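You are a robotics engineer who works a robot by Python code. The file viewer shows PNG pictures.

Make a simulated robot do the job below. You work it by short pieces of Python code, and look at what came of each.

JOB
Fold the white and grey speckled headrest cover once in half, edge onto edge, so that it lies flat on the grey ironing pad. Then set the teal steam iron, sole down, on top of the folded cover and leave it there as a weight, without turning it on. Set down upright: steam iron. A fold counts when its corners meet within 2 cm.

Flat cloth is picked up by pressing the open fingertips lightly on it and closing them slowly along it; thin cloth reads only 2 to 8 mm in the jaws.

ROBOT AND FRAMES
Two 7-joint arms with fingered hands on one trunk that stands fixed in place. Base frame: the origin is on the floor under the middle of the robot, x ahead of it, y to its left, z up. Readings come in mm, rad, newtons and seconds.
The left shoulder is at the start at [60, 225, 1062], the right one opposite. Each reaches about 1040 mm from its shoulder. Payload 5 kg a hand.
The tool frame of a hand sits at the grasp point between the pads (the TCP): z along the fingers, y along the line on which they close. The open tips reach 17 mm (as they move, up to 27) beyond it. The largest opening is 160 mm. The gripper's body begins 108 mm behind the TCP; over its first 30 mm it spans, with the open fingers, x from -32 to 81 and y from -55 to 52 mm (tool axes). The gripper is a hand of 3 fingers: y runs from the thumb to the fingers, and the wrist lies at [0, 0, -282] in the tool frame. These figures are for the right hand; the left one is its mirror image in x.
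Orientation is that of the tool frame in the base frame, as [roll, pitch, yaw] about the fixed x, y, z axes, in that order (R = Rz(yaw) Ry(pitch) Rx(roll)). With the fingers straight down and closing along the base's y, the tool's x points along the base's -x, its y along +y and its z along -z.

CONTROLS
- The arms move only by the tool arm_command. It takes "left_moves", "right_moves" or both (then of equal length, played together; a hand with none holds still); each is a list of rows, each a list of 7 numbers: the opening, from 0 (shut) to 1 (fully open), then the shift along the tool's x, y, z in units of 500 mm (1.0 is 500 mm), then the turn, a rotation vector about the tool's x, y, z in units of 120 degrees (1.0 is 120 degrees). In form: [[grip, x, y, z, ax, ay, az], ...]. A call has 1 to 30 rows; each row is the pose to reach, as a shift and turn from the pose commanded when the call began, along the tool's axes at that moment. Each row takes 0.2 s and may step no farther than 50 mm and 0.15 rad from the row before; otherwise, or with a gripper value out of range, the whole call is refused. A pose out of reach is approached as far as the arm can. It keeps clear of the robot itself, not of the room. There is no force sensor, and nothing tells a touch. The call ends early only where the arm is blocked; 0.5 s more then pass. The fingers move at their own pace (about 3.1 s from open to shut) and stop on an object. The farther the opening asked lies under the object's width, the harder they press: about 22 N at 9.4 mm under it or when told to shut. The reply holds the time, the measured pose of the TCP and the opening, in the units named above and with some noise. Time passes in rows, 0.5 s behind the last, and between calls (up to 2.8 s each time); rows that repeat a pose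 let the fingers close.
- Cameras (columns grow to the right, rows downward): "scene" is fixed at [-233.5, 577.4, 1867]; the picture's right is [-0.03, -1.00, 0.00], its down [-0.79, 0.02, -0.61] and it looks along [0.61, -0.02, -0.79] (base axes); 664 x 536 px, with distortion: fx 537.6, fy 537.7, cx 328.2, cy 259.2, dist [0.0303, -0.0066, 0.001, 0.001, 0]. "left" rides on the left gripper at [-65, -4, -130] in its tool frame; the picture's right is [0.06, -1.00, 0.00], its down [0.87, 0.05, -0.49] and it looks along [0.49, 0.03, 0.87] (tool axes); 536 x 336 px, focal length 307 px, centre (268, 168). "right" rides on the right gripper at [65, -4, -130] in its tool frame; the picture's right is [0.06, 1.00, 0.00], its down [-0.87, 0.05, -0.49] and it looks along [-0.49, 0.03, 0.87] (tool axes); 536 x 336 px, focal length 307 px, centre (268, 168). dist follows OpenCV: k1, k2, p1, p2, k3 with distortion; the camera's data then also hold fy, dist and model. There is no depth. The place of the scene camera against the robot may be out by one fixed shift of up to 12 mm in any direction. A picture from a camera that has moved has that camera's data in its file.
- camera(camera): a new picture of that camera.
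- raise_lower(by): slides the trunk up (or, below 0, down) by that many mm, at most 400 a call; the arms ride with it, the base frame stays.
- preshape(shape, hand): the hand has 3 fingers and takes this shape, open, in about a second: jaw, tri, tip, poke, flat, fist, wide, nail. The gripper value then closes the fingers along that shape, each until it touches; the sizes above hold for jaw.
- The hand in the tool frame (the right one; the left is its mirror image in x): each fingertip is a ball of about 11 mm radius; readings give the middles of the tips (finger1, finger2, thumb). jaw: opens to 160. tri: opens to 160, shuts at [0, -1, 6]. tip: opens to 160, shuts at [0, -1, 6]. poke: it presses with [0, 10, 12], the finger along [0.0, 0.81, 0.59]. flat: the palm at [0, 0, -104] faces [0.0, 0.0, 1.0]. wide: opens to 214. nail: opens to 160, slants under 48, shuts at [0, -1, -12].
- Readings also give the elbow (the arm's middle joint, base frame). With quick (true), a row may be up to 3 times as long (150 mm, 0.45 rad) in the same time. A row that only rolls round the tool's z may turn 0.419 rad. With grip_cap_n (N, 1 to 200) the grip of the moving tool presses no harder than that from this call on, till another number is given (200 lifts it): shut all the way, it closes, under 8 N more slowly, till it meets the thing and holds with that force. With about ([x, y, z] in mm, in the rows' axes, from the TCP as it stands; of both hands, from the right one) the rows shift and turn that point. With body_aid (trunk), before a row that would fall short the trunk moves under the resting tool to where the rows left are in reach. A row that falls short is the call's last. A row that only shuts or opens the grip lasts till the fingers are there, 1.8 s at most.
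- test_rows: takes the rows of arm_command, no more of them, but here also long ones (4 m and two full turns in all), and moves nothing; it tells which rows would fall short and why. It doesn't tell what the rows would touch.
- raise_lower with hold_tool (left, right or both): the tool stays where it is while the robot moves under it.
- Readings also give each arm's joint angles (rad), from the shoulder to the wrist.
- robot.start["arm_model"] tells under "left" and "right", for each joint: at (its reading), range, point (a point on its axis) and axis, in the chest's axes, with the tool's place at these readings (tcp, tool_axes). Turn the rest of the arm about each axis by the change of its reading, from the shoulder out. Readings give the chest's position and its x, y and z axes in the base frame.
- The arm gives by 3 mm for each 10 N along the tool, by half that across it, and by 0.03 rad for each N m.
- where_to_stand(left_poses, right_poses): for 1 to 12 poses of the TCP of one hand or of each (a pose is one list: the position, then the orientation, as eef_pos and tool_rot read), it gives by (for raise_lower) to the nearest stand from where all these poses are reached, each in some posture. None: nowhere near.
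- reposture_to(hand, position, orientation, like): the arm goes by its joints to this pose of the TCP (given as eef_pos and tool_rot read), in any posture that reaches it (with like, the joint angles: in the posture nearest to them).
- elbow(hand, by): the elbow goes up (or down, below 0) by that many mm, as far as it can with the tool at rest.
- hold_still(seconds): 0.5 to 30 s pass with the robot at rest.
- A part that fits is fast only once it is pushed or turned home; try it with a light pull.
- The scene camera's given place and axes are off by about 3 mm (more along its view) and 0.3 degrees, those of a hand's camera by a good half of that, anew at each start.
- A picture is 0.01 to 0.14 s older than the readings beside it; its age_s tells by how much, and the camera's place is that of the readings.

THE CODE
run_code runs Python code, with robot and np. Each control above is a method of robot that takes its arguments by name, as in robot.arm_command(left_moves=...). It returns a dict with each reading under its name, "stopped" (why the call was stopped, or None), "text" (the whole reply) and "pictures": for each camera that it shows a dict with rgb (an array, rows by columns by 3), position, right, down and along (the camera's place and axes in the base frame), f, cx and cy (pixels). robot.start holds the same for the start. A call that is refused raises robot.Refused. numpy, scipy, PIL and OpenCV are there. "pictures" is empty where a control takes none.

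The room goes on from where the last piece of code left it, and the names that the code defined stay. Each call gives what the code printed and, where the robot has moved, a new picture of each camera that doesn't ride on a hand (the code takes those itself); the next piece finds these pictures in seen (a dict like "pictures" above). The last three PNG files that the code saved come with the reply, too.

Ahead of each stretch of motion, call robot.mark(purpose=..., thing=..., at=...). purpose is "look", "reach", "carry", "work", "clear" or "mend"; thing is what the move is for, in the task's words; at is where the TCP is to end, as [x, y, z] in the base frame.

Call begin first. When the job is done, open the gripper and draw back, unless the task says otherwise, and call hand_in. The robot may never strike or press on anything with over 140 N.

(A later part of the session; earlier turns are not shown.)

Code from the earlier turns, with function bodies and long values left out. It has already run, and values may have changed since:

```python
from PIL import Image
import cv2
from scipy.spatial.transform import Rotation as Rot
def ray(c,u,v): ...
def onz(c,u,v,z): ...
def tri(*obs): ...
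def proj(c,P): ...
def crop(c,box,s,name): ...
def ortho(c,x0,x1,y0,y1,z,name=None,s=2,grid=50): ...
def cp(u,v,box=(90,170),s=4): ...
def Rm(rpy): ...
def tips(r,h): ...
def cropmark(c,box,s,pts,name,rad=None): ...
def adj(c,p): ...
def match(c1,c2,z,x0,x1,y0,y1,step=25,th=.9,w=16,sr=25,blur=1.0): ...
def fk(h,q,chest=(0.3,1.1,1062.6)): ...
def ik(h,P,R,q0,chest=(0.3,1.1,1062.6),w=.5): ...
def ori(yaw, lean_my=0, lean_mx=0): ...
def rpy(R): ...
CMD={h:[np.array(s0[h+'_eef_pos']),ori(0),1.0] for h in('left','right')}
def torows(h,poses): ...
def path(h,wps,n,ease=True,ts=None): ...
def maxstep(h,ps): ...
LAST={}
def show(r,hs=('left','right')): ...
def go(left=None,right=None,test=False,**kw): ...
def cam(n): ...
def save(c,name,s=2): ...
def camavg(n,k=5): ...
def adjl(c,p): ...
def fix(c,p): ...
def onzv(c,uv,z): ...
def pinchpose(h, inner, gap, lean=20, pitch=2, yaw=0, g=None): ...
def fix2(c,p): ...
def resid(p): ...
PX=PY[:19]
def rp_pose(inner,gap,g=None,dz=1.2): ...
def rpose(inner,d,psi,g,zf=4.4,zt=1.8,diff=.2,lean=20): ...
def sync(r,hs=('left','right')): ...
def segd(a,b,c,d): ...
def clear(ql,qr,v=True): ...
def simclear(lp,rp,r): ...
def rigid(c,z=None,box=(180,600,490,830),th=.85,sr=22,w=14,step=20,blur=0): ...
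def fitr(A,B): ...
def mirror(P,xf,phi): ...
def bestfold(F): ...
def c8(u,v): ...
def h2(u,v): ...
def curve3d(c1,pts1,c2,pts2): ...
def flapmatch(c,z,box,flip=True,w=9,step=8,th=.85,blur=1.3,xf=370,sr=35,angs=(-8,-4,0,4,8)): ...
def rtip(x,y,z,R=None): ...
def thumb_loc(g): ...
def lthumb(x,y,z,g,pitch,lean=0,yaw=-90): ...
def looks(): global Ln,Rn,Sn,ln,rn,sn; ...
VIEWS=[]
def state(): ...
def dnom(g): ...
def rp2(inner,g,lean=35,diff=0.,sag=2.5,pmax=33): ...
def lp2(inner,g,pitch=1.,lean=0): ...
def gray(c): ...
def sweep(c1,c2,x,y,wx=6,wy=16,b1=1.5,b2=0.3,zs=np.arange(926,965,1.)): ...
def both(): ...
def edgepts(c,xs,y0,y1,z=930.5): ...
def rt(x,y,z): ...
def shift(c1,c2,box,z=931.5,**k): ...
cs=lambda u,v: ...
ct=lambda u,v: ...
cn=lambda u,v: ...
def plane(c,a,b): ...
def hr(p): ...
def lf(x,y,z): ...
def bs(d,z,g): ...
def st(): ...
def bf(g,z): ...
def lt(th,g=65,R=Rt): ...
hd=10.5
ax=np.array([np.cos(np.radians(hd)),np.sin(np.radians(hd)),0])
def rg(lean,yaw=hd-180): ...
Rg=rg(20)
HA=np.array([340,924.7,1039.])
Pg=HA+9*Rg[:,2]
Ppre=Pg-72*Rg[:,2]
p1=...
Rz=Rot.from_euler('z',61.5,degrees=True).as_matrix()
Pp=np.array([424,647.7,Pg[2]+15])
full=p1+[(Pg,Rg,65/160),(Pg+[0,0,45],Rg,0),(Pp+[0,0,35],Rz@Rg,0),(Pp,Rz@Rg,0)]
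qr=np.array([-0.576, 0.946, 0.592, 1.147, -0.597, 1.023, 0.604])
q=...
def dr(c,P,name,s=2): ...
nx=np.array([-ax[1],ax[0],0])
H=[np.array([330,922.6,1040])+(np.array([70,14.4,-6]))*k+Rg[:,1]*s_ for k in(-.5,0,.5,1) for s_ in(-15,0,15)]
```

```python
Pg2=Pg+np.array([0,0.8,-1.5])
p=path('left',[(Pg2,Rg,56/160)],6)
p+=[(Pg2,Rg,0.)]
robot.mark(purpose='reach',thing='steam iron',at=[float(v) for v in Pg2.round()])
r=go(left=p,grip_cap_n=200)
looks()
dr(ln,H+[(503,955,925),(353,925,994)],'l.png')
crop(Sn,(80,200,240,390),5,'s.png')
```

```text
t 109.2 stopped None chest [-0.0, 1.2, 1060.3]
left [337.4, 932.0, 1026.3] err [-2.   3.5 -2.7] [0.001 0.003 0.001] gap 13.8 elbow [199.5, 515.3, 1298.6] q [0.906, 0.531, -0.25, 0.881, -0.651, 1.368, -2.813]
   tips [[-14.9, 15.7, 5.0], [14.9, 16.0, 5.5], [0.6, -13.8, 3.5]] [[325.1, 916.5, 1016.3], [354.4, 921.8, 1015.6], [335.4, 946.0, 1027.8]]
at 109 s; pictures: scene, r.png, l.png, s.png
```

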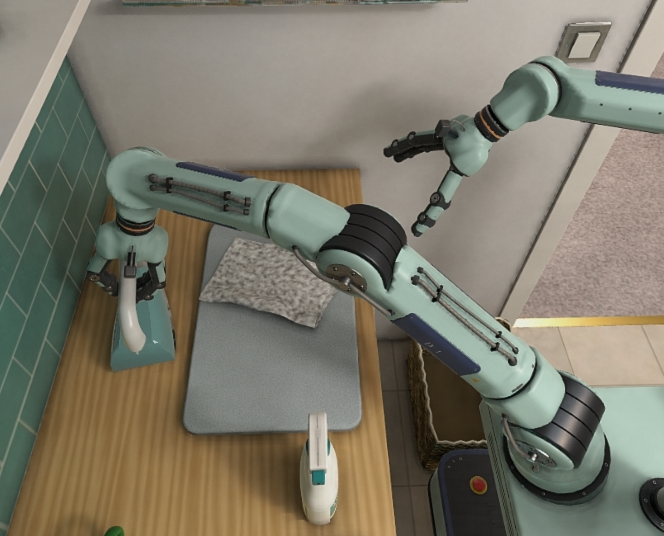

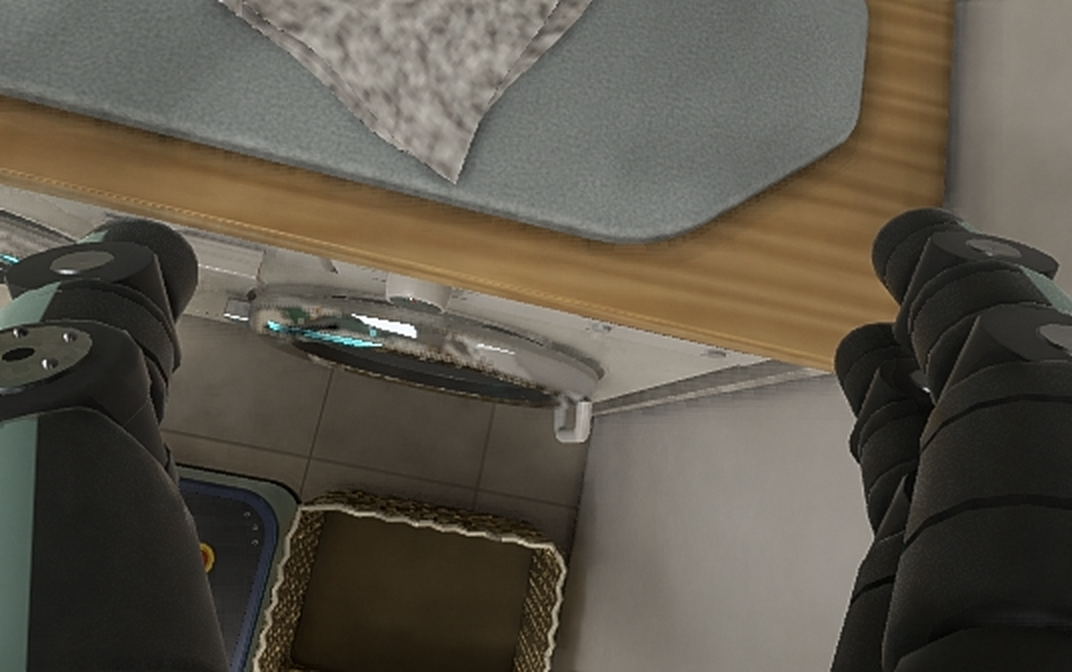

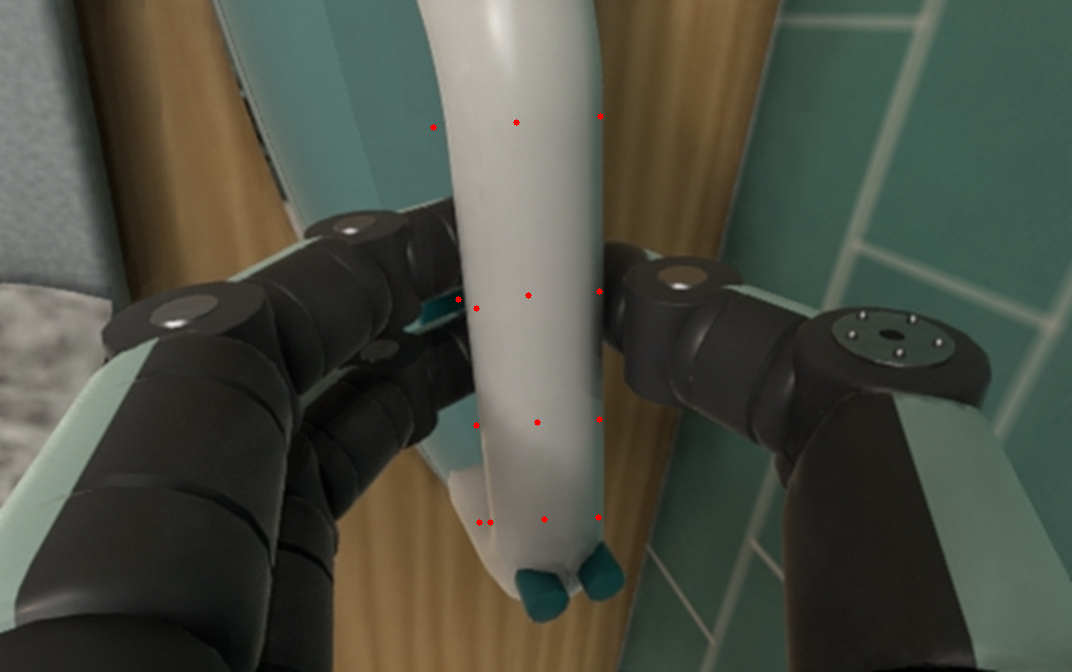

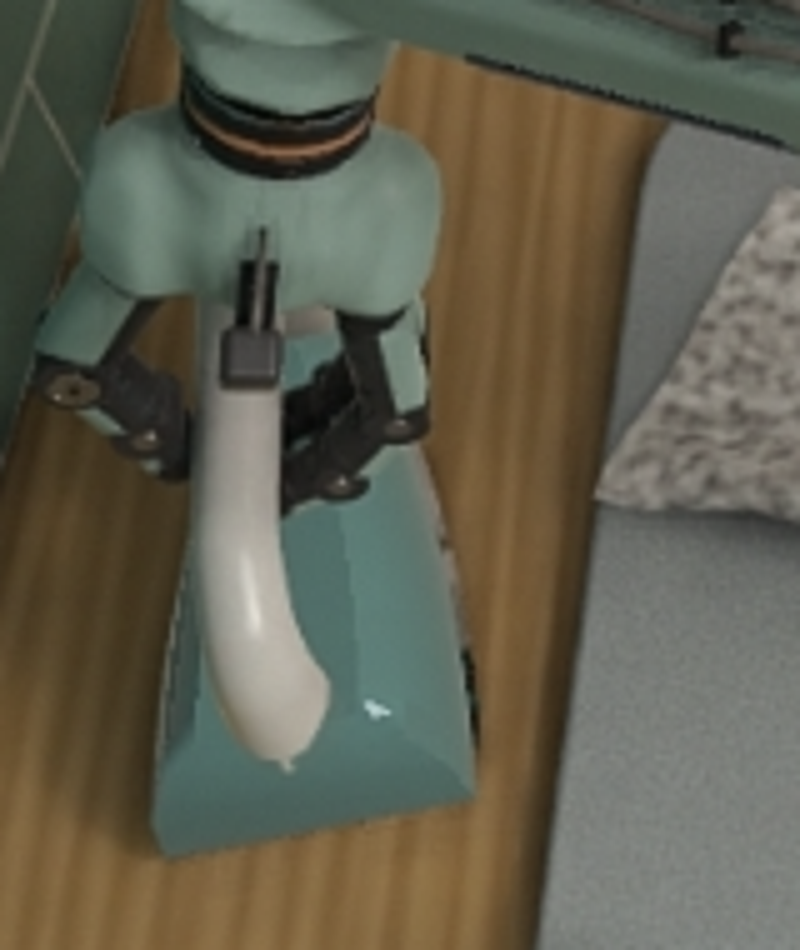

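```python
Lg,Sg=ln,sn; rgrasp=r
def rz(a): return Rot.from_euler('z',a,degrees=True).as_matrix()
p=[(Pg2+[0,0,5],Rg,0.),(Pg2+[0,0,14],Rg,0.),(Pg2+[0,-1,27],Rg,0.),(Pg2+[1,-4,41],rz(1)@Rg,0.),(Pg2+[2,-9,53],rz(2.5)@Rg,0.),(Pg2+[4,-16,60],rz(4)@Rg,0.)]
robot.mark(purpose='carry',thing='steam iron',at=[424,648,1045])
r=go(left=p)
looks()
crop(Sn,(70,190,240,390),5,'s.png')
```

```text
t 111.0 stopped None chest [0.3, 1.6, 1060.4]
left [339.8, 915.0, 1088.3] err [-3.6  2.5 -0.7] [ 0.004 -0.    -0.004] gap 3.4 elbow [200.2, 506.2, 1313.7] q [0.848, 0.503, -0.288, 0.771, -0.726, 1.564, -2.836]
   tips [[-15.1, 7.8, 4.6], [15.2, 12.6, 4.9], [0.0, -6.5, 2.8]] [[326.6, 905.7, 1081.3], [357.0, 908.9, 1079.4], [338.1, 921.8, 1087.9]]
at 111 s; pictures: scene, r.png, l.png, s.png
```

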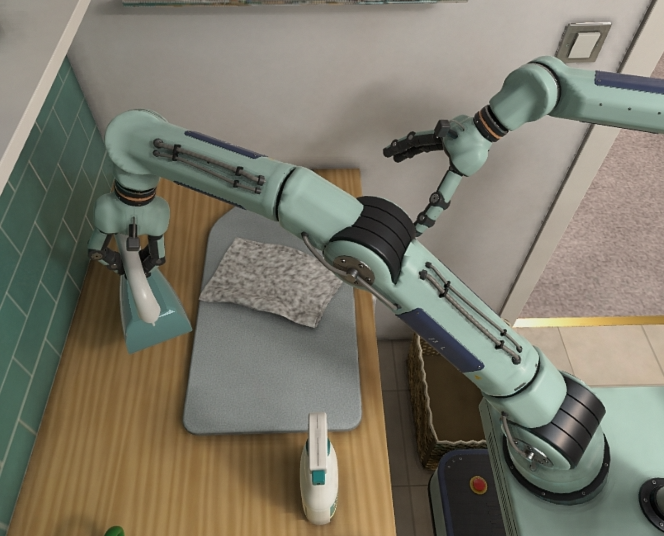

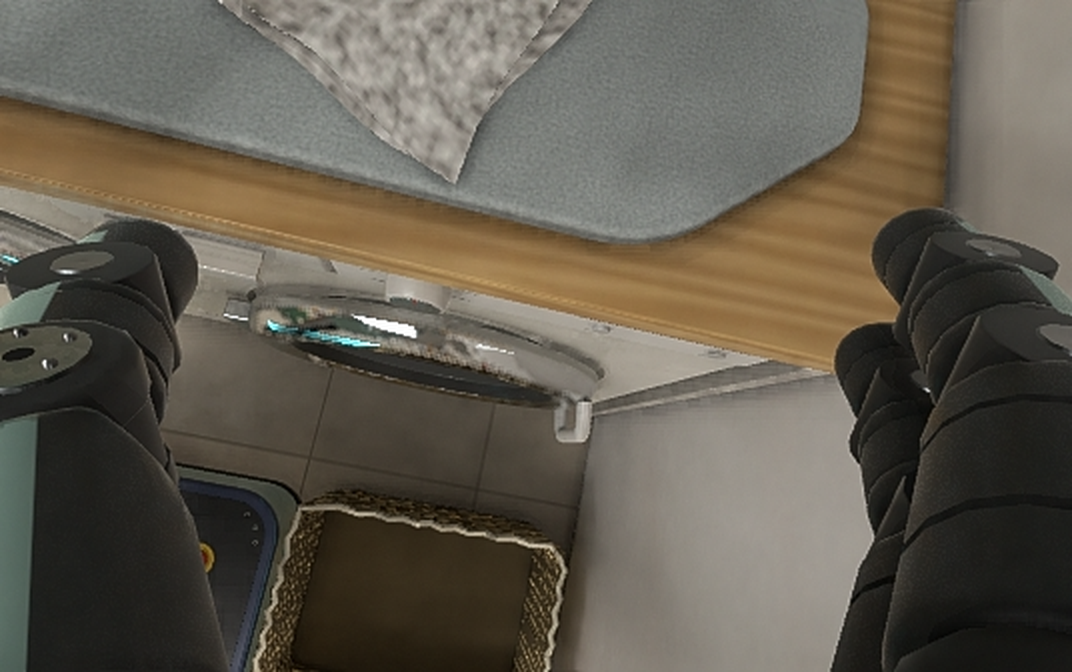

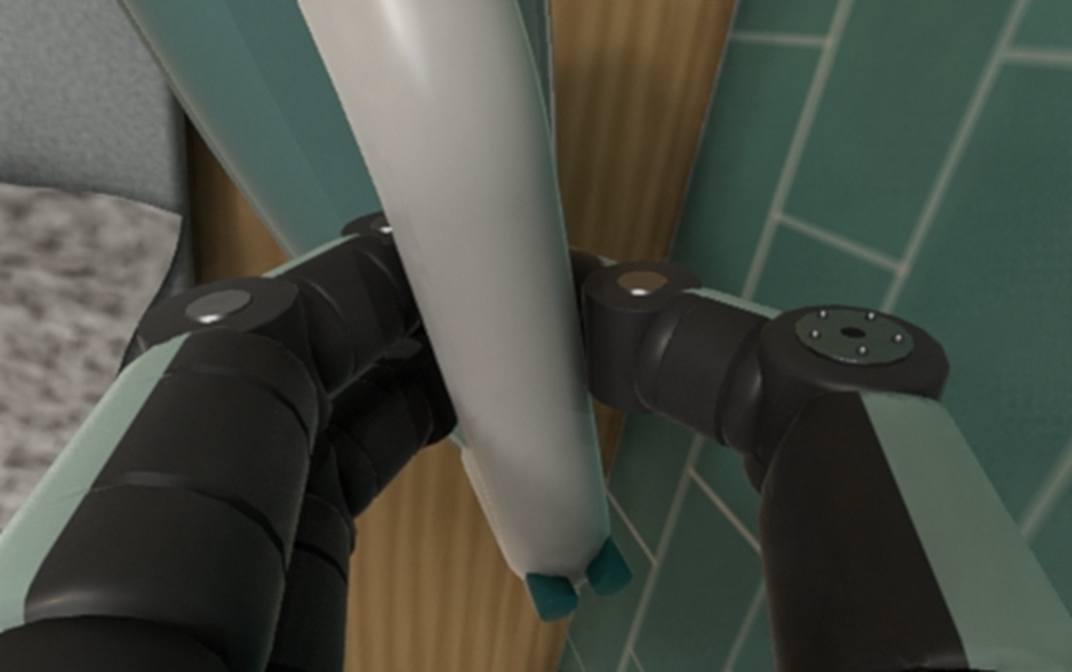

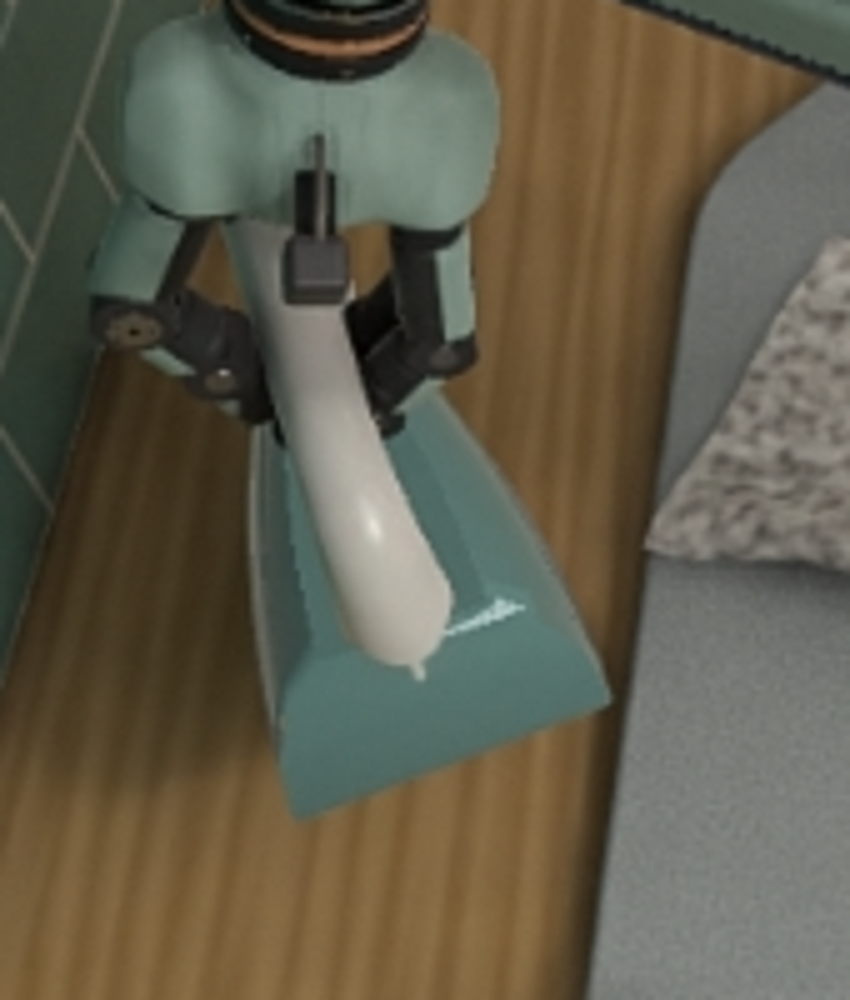

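```python
S0,L0,_=VIEWS[-3];S1,L1,_=VIEWS[-2];S2,L2,_=VIEWS[-1]
s0,l0,s1,l1,s2,l2=[fix(c,PX) for c in(S0,L0,S1,L1,S2,L2)]
def zoom(c,box,s): 
    im=Image.fromarray(c['rgb']).crop(box);return im.resize((im.width*s,im.height*s),Image.BICUBIC)
im=Image.new('RGB',(1500,1100))
im.paste(zoom(L0,(235,175,315,235),6),(0,0));im.paste(zoom(L1,(240,260,320,320),6),(500,0));im.paste(zoom(L2,(245,260,325,320),6),(1000,0))
im.paste(zoom(S1,(100,310,190,380),8),(0,400));im.paste(zoom(S2,(110,290,200,360),8),(750,400))
im.save('c.png')
print(r['text'])
```

```text
t: 111.0
left_eef_pos: [339.8, 915.0, 1088.3]
left_tool_rot: [-2.789, -0.001, 0.249]
left_finger_gap: 3.4
left_shape: jaw
left_fingertips: [[-15.1, 7.8, 4.6], [15.2, 12.6, 4.9], [0.0, -6.5, 2.8]]
left_joint angles: [0.848, 0.503, -0.288, 0.771, -0.726, 1.564, -2.836]
left_elbow: [200.2, 506.2, 1313.7]
right_eef_pos: [490.3, 400.4, 1122.1]
right_tool_rot: [2.996, -0.69, 1.806]
right_finger_gap: 159.2
right_shape: jaw
right_fingertips: [[15.5, 90.1, 6.6], [-15.4, 91.0, 6.3], [0.3, -92.1, 4.8]]
right_joint angles: [-0.578, 0.946, 0.592, 1.147, -0.597, 1.023, 0.604]
right_elbow: [338.6, -104.1, 1325.5]
left joints allow a turn about the tool's z of: [0.175, -6.283]
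trunk travel left (down, up): [-450.0, 140.0]
chest position: [0.3, 1.6, 1060.4]
chest axes: [[1.0, 0.0, -0.0005], [0.0, 1.0, -0.0014], [0.0005, 0.0014, 1.0]]
at 111 s; pictures: c.png
```

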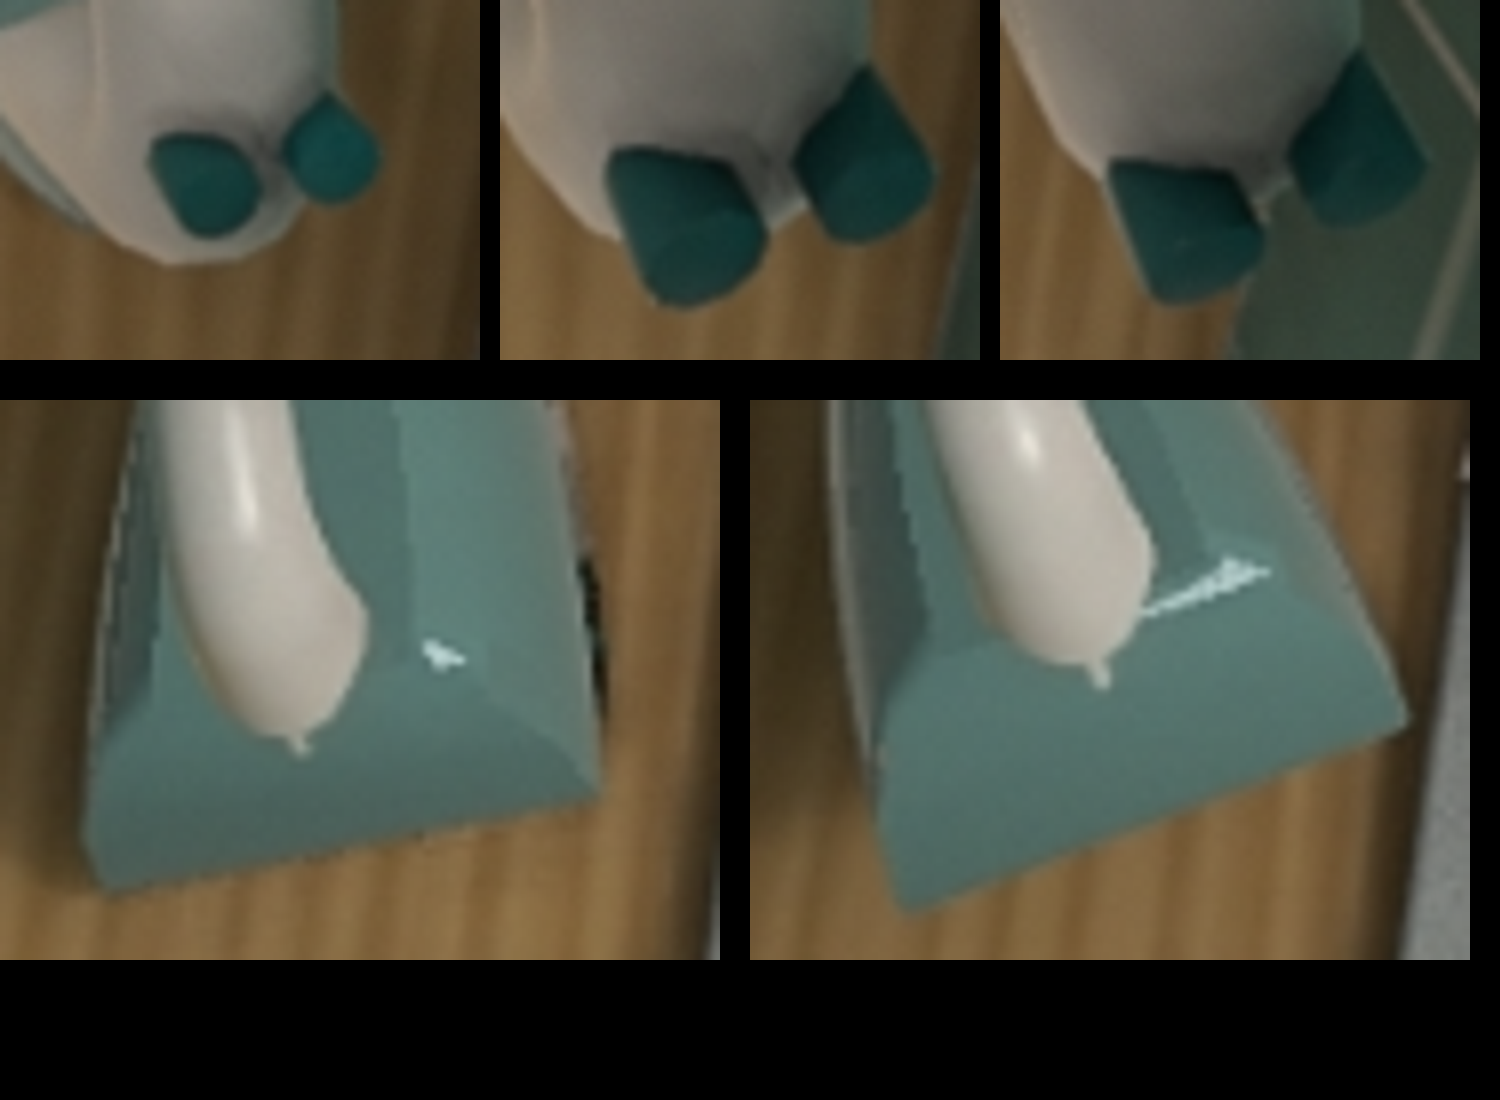

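```python
from scipy.optimize import least_squares
def px(x,y,ox,oy,bx,by,s): return (bx+(x-ox)/s-.5,by+(y-oy)/s-.5)
# button top centres
b1_0=px(214,196,0,0,235,175,6);b2_0=px(335,163,0,0,235,175,6)
b1_1=px(707,258,500,0,240,260,6);b2_1=px(876,196,500,0,240,260,6)
b1_2=px(1205,266,1000,0,245,260,6);b2_2=px(1368,186,1000,0,245,260,6)
B1=tri((l0,*b1_0),(l1,*b1_1));B2=tri((l0,*b2_0),(l1,*b2_1));print(B1,B2)
print(tri((l0,*b1_0),(l1,*b1_1),(s0,80+253/5-.5,200+248/5-.5)),tri((l0,*b2_0),(l1,*b2_1),(s0,80+203/5-.5,200+258/5-.5)))
B1=tri((l0,*b1_0),(l1,*b1_1),(s0,80+253/5-.5,200+248/5-.5))[0];B2=tri((l0,*b2_0),(l1,*b2_1),(s0,80+203/5-.5,200+258/5-.5))[0]
hr1=px(599,797,0,400,100,310,8);hl1=px(108,894,0,400,100,310,8);nb1=px(302,752,0,400,100,310,8)
hr2=px(1408,724,750,400,110,290,8);hl2=px(906,912,750,400,110,290,8);nb2=px(1102,683,750,400,110,290,8)
HR=onz(s1,*hr1,924);HL=onz(s1,*hl1,924);print(HR,HL,np.linalg.norm(HR-HL),(HR+HL)/2)
mid=(B1+B2)/2
def onplane(c,uv,P0,n):
    p,d=ray(c,*uv);return p+d*((P0-p)@n)/(d@n)
NB=onplane(s1,nb1,mid,nx);print('nub',NB,'heel mid off plane',((HR+HL)/2-mid)@nx)
# handle silhouettes in left picture 1 and 2 (2x px)
sil1=[(446,120),(457,210),(470,330),(481,430),(603,120),(603,230),(603,370),(603,450)]
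sil2=[(353,125),(388,215),(420,300),(452,390),(549,140),(565,240),(584,360),(600,460)]
def sres(c,pts,A,B,rad):
    o=[];u=(B-A)/np.linalg.norm(B-A)
    for x,y in pts:
        p,d=ray(c,(x+.5)/2-.5,(y+.5)/2-.5);n=np.cross(u,d);n/=np.linalg.norm(n);o.append(abs((A-p)@n)-rad)
    return np.array(o)
A0=np.array([330,923.9,1040.]);Bx=np.array([400,938,1034.])
print(sres(l1,sil1,A0,Bx,14.3).round(1))
O=np.array([340,925.8,1039.])
def T(x,P): return (np.atleast_2d(P)-O)@Rot.from_rotvec(x[3:6]).as_matrix().T+O+x[:3]
def res(x):
    o=[]
    for P,uv in((B1,b1_2),(B2,b2_2)): o+=list((proj(l2,T(x,P))[0]-uv-(proj(l1,P)[0]-(b1_1 if P is B1 else b2_1)))*.6)
    for P,uv in((HR,hr2),(HL,hl2),(NB,nb2)): o+=list((proj(s2,T(x,P))[0]-uv)*2)
    o+=list(sres(l2,sil2,T(x,A0)[0],T(x,Bx)[0],14.3))
    return np.array(o)
s=least_squares(res,[0,-15,70,0,0,.2]);print(s.x[:3].round(1),s.fun.round(1))
Ri=Rot.from_rotvec(s.x[3:]).as_matrix()@rz(hd)
print('iron rpy',Rot.from_matrix(Ri).as_euler('xyz',degrees=True).round(1))
SOLE=np.array([[503,955,917.],[243,850,917],[222,963,917]])
print(T(s.x,SOLE).round(1),T(s.x,O))
```

```text
(array([ 409.5,  931.4, 1054. ]), [0.4, 0.4]) (array([ 406.5,  947. , 1054. ]), [0.2, 0.2])
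(array([ 409.3,  930.7, 1054.1]), [0.2, 0.9, 1.1]) (array([ 406. ,  947.2, 1054. ]), [0.6, 0.3, 0.9])
[241.78128711 850.75339288 924.        ] [220.45340452 961.8438963  924.        ] 113.11931102497496 [231.11734581 906.29864459 924.        ]
nub [231.37474318 906.27931226 970.42409975] heel mid off plane 0.06591555627082613
[-0.6 -0.4  0.1  0.6 -0.1  0.1  0.5  0.8]
[  8.8 -22.7  69.1] [ 0.5 -0.3  0.2 -0.1  0.1 -1.1 -0.5 -0.  -0.   1.  -0.1 -0.4 -0.5 -0.4 -0.7 -0.4  0.2  0.9]
iron rpy [-0.   7.1 23. ]
[[ 486.6  960.3  966.5]
 [ 257.3  802.5 1000.7]
 [ 212.4  908.3 1000.6]] [[ 348.825857    903.0673415  1108.14551105]]
at 111 s; pictures: none, as the robot has not moved
```

```python
On=T(s.x,O)[0];Rin=Ri.copy()
Pc,Rc,_=CMD['left']
relP=Rin.T@(Pc-On);relR=Rin.T@Rc
def hand(Oi,Rii,g=0.): return (np.array(Oi,float)+Rii@relP,Rii@relR,g)
def Riron(h,pitch=0): return rz(h)@Rot.from_euler('y',pitch,degrees=True).as_matrix()
Od=np.array([424.4,649.2,1054.])
wp=[hand((385,790,1108),Riron(46,3)),hand((418,675,1096),Riron(68,0)),hand(Od+[0,0,24],Riron(72))]
p=path('left',wp,14,ts=[.42,.85,1])
S_loc=(SOLE-O)@rz(hd)
for P,R,g in p:
    Rii=R@relR.T;Oi=P-Rii@relP
    print((S_loc@Rii.T+Oi).round().tolist())
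go(left=p,test=True)
robot.mark(purpose='carry',thing='steam iron',at=[float(v) for v in hand(Od,Riron(72))[0].round()])
r=go(left=p)
looks()
crop(Sn,(180,160,380,340),6,'s.png')
```

```text
[[489.0, 954.0, 968.0], [267.0, 786.0, 1000.0], [217.0, 890.0, 1000.0]]
[[492.0, 947.0, 969.0], [279.0, 766.0, 998.0], [224.0, 867.0, 999.0]]
[[494.0, 938.0, 971.0], [293.0, 744.0, 997.0], [231.0, 841.0, 997.0]]
[[496.0, 928.0, 973.0], [309.0, 720.0, 995.0], [240.0, 813.0, 996.0]]
[[496.0, 917.0, 975.0], [326.0, 695.0, 994.0], [251.0, 782.0, 994.0]]
[[496.0, 905.0, 977.0], [344.0, 670.0, 992.0], [262.0, 750.0, 992.0]]
[[495.0, 890.0, 979.0], [362.0, 644.0, 990.0], [274.0, 717.0, 990.0]]
[[493.0, 874.0, 979.0], [380.0, 618.0, 987.0], [286.0, 684.0, 988.0]]
[[491.0, 858.0, 978.0], [397.0, 593.0, 984.0], [298.0, 653.0, 984.0]]
[[487.0, 843.0, 977.0], [412.0, 573.0, 980.0], [310.0, 625.0, 980.0]]
[[483.0, 831.0, 975.0], [426.0, 557.0, 975.0], [320.0, 602.0, 975.0]]
[[480.0, 821.0, 970.0], [435.0, 544.0, 970.0], [327.0, 585.0, 970.0]]
[[478.0, 813.0, 963.0], [440.0, 535.0, 963.0], [332.0, 573.0, 963.0]]
[[477.0, 806.0, 956.0], [445.0, 528.0, 956.0], [335.0, 563.0, 956.0]]
left [26.677  0.083]
every row is in reach
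left fingertips at the last pose, as now bent (base frame): [[412.0, 639.0, 1051.0], [429.0, 664.0, 1052.0], [407.0, 657.0, 1060.0]]
t 114.4 stopped None chest [0.2, 1.2, 1060.4]
left [414.2, 653.7, 1057.5] err [-0.3  0.1 -1.4] [-0.001  0.003  0.   ] gap 0.0 elbow [197.3, 393.8, 1398.6] q [0.227, 0.271, -0.372, 1.464, -1.077, 1.632, -1.353]
   tips [[-15.0, 6.3, 3.6], [14.7, 11.1, 4.6], [0.0, -5.8, 2.9]] [[411.9, 638.9, 1050.1], [428.9, 663.8, 1051.0], [408.5, 656.6, 1056.9]]
at 114 s; pictures: scene, r.png, l.png, s.png
```

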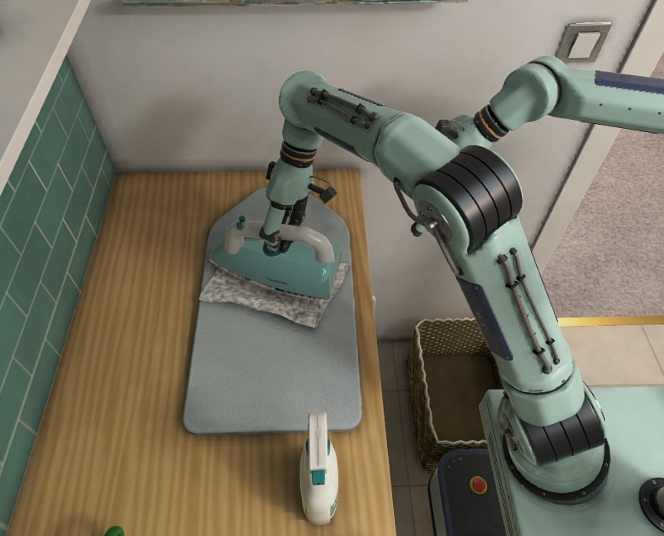

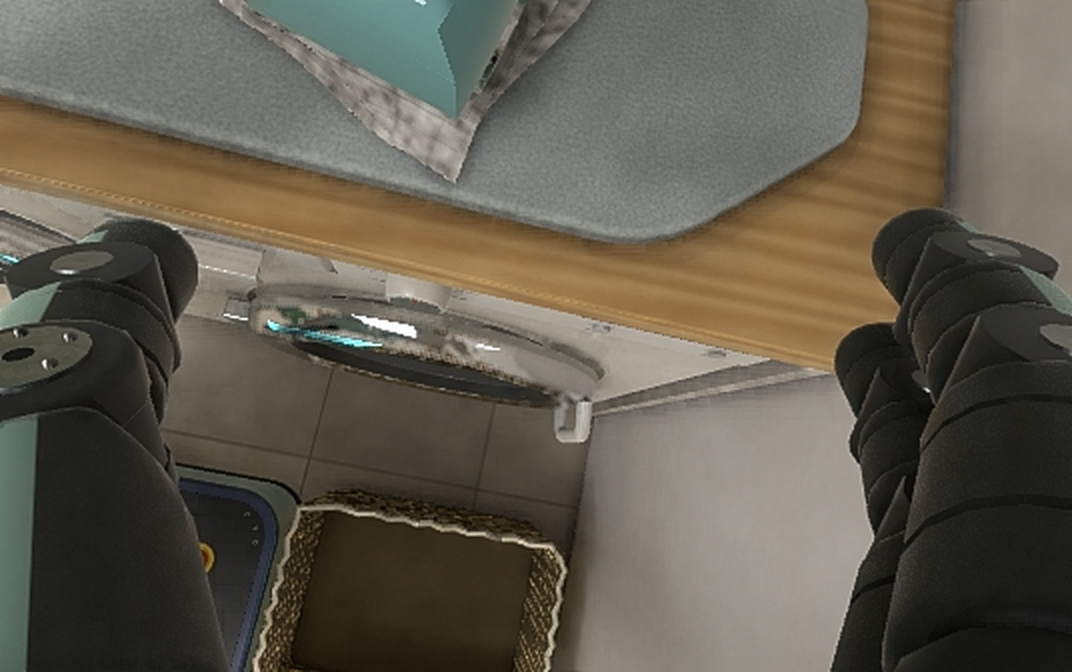

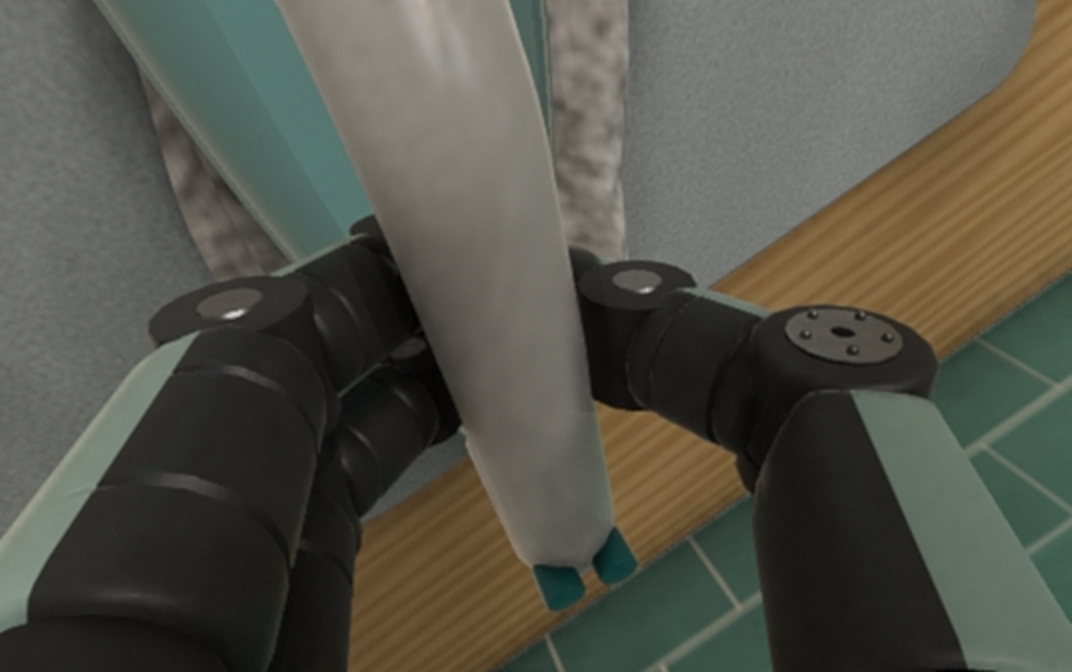

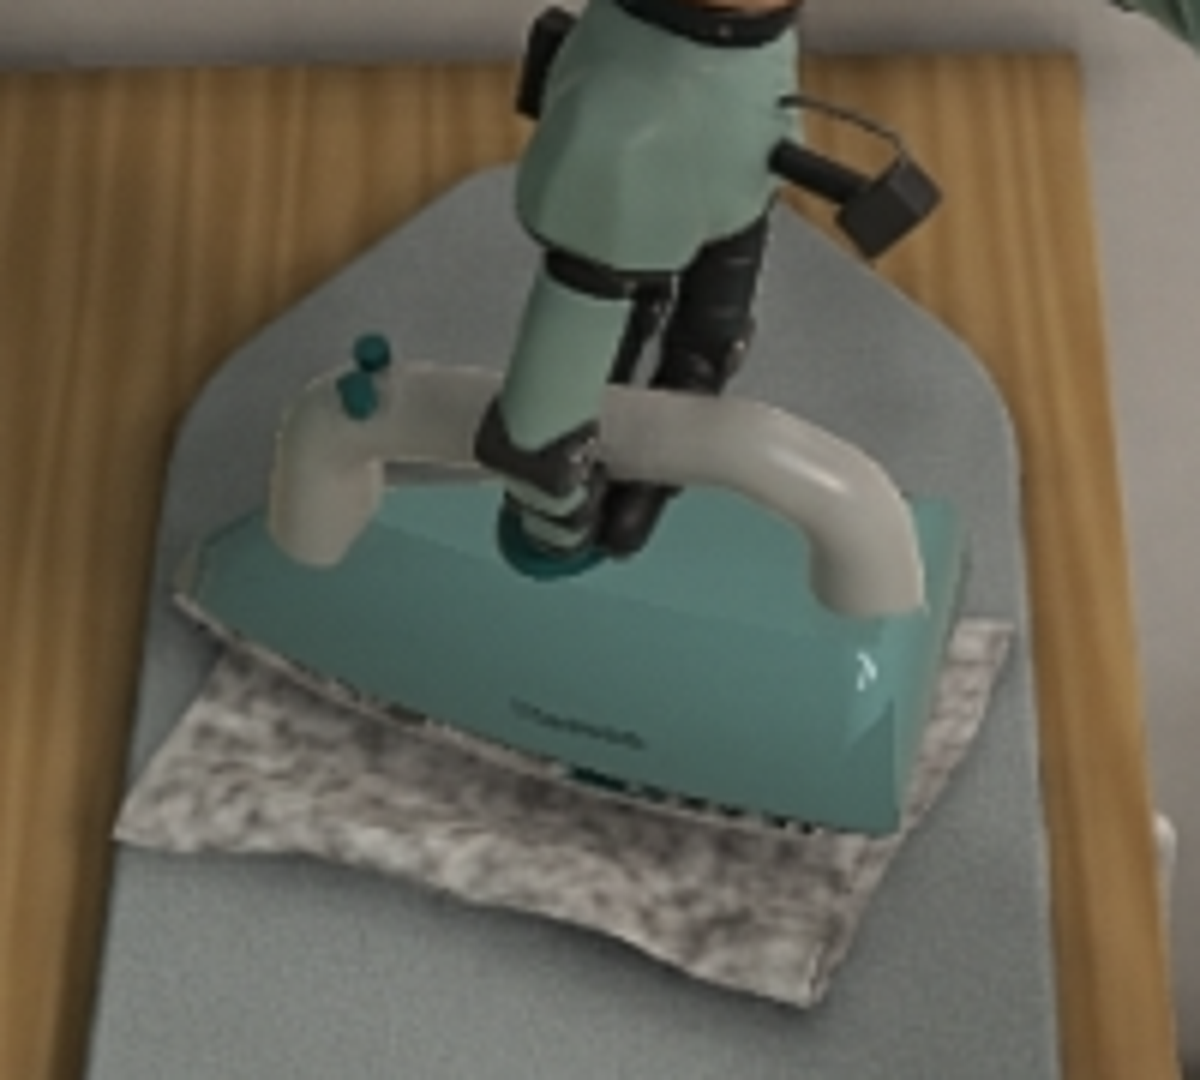

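```python
S3,L3,R3=VIEWS[-1];s3,l3,r3=sn,ln,rn
im=Image.new('RGB',(1500,1100))
im.paste(zoom(L3,(250,255,330,315),6),(0,0));im.paste(zoom(R3,(190,0,270,80),6),(500,0));im.paste(zoom(S0,(105,235,165,285),8),(1000,0))
im.paste(zoom(S3,(200,205,270,285),8),(0,450));im.paste(zoom(S3,(290,235,360,310),8),(750,500))
im.save('c.png')
```

```text
at 114 s; pictures: c.png
```

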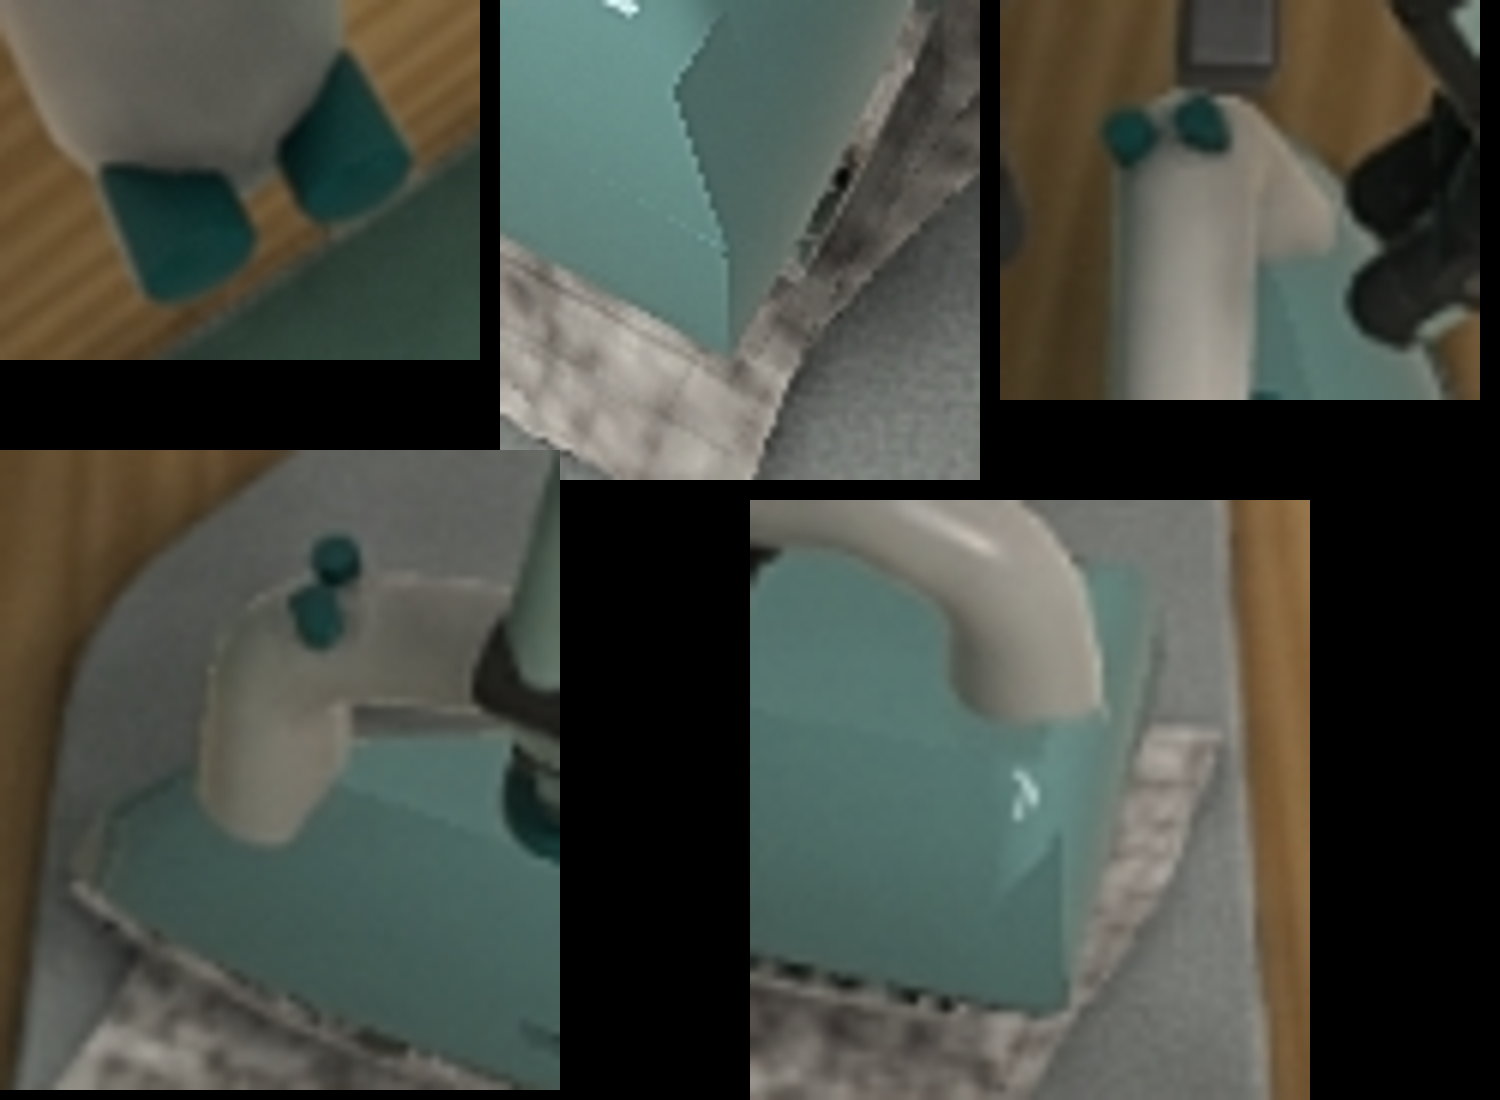

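```python
b1_3=px(200,268,0,0,250,255,6);b2_3=px(366,188,0,0,250,255,6)
hr_r=px(731,357,500,0,190,0,6)
b1_s=px(337,556,0,450,200,205,8);b2_s=px(315,610,0,450,200,205,8);tip_s=px(72,888,0,450,200,205,8)
hl_s=px(1066,1010,750,500,290,235,8);nb_s=px(1105,713,750,500,290,235,8)
sil3=[(331,120),(375,215),(415,300),(453,390),(553,170),(570,260),(590,380),(607,480)]
TIP=np.array([503,956,919.])
def res(x):
    o=[]
    for P,uv in((B1,b1_3),(B2,b2_3)): o+=list((proj(l3,T(x,P))[0]-uv-(proj(l1,P)[0]-(b1_1 if P is B1 else b2_1)))*.6)
    for P,uv,w in((B1,b1_s,1.5),(B2,b2_s,1.5),(HL,hl_s,2),(NB,nb_s,1),(TIP,tip_s,.7)): o+=list((proj(s3,T(x,P))[0]-uv)*w)
    o+=list((proj(r3,T(x,HR))[0]-hr_r)*1)
    o+=list(sres(l3,sil3[1:4]+sil3[5:],T(x,A0)[0],T(x,Bx)[0],14.3))
    return np.array(o)
s3f=least_squares(res,[84,-276,39,0,0,1.07]);print(s3f.x[:3].round(1),s3f.fun.round(1))
Ri=Rot.from_rotvec(s3f.x[3:]).as_matrix()@rz(hd)
print('iron rpy',Rot.from_matrix(Ri).as_euler('xyz',degrees=True).round(1))
print(T(s3f.x,SOLE).round(1),T(s3f.x,O))
a72=np.array([.309,.951,0]);n72=np.array([.951,-.309,0])
print((T(s3f.x,SOLE)@a72).round(1),(T(s3f.x,SOLE)@n72).round(1))
```

```text
[  87.3 -274.4   40.2] [ 1.  -1.1 -0.2 -0.9 -0.2 -0.6 -0.2 -1.2 -0.2 -0.1 -0.1  0.2  0.6 -1.  -0.3 -0.3 -0.5 -0.7 -0.2 -0.1 -0.2 -0.1]
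iron rpy [ 0.8  4.  75. ]
[[467.1 802.9 945.9]
 [450.  523.7 964.2]
 [339.1 553.5 965.9]] [[ 427.27232352  651.38769321 1079.15511978]]
[907.9 637.1 631.1] [196.1 266.2 151.4]
at 114 s; pictures: none, as the robot has not moved
```

```python
x=s3f.x;Oi=T(x,O)[0]
tp=tips(r,'left');print('tips in iron frame (from handle axis)',((tp-Oi)@Ri).round(1))
print('tips at first grasp',((tips(rgrasp,'left')-O)@rz(hd)).round(1))
Rh=Rm(r['left_tool_rot']);print('handle point in tool',(Rh.T@(Oi-np.array(r['left_eef_pos']))).round(1),'axes',(Ri.T@Rh).round(2))
im=Image.new('RGB',(1500,640))
im.paste(zoom(L0,(210,70,270,145),8),(0,0));im.paste(zoom(S0,(125,275,160,310),14),(500,0));im.paste(zoom(S3,(255,230,295,265),12),(1000,0))
im.save('c.png')
```

```text
tips in iron frame (from handle axis) [[-13.9  11.1 -30.3]
 [ 14.3   1.2 -27.2]
 [  1.8  19.2 -22.5]]
tips at first grasp [[-16.3  -6.5 -22.7]
 [ 13.5  -6.6 -23.4]
 [ -0.8  20.7 -11.2]]
handle point in tool [  6.4   4.2 -24.2] axes [[ 0.96 -0.12  0.25]
 [-0.2  -0.93  0.32]
 [ 0.19 -0.36 -0.92]]
at 114 s; pictures: c.png
```

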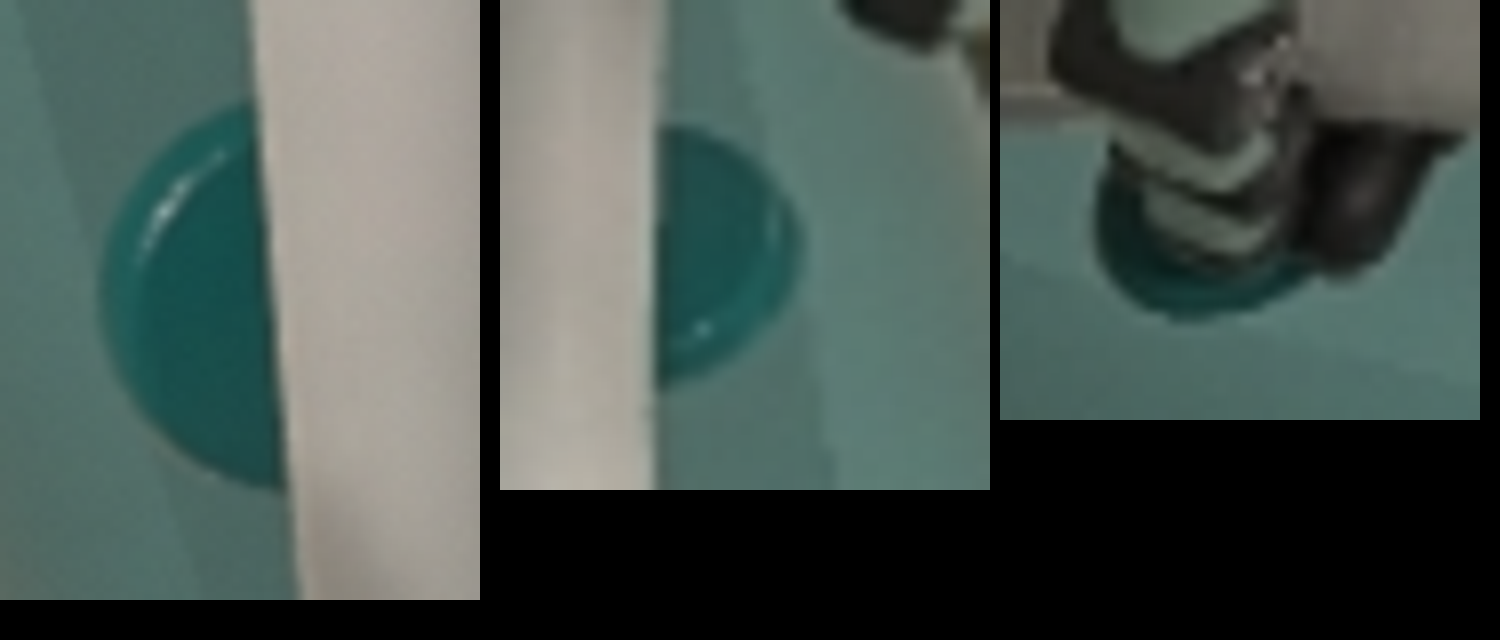

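```python
Pc,Rc,_=CMD['left']
relP=Ri.T@(Pc-Oi);relR=Ri.T@Rc
tl=S_loc[0]
def attip(tip,Rii): return hand(np.array(tip,float)-Rii@tl,Rii)
RB=rz(72)@Rot.from_euler('xy',[.8,4],degrees=True).as_matrix()
Bp=attip((474.5,803.5,931.5),RB);Cp=attip((474.5,803.5,930.5),Riron(72))
print(Pc,Bp[0],Cp[0])
p=path('left',[Bp,Cp],8,ts=[.48,1])
robot.mark(purpose='carry',thing='steam iron',at=[float(v) for v in Cp[0].round()])
r=go(left=p)
looks()
crop(Sn,(180,160,380,340),6,'s.png')
```

```text
[ 414.45484129  653.59950921 1058.89112795] [ 414.08250168  657.13915402 1044.48562415] [ 410.41652826  650.44757123 1032.01741379]
t 116.5 stopped None chest [-0.1, 0.7, 1060.5]
left [410.6, 650.9, 1034.7] err [0.2 0.5 2.7] [ 0.004 -0.003  0.   ] gap 0.0 elbow [178.3, 393.1, 1409.5] q [0.215, 0.22, -0.36, 1.625, -1.096, 1.438, -1.192]
   tips [[-14.8, 4.8, 4.2], [15.2, 6.0, 3.7], [0.2, -5.1, 1.8]] [[406.6, 637.8, 1026.2], [422.2, 662.7, 1032.2], [406.0, 653.7, 1034.9]]
at 116 s; pictures: scene, r.png, l.png, s.png
```

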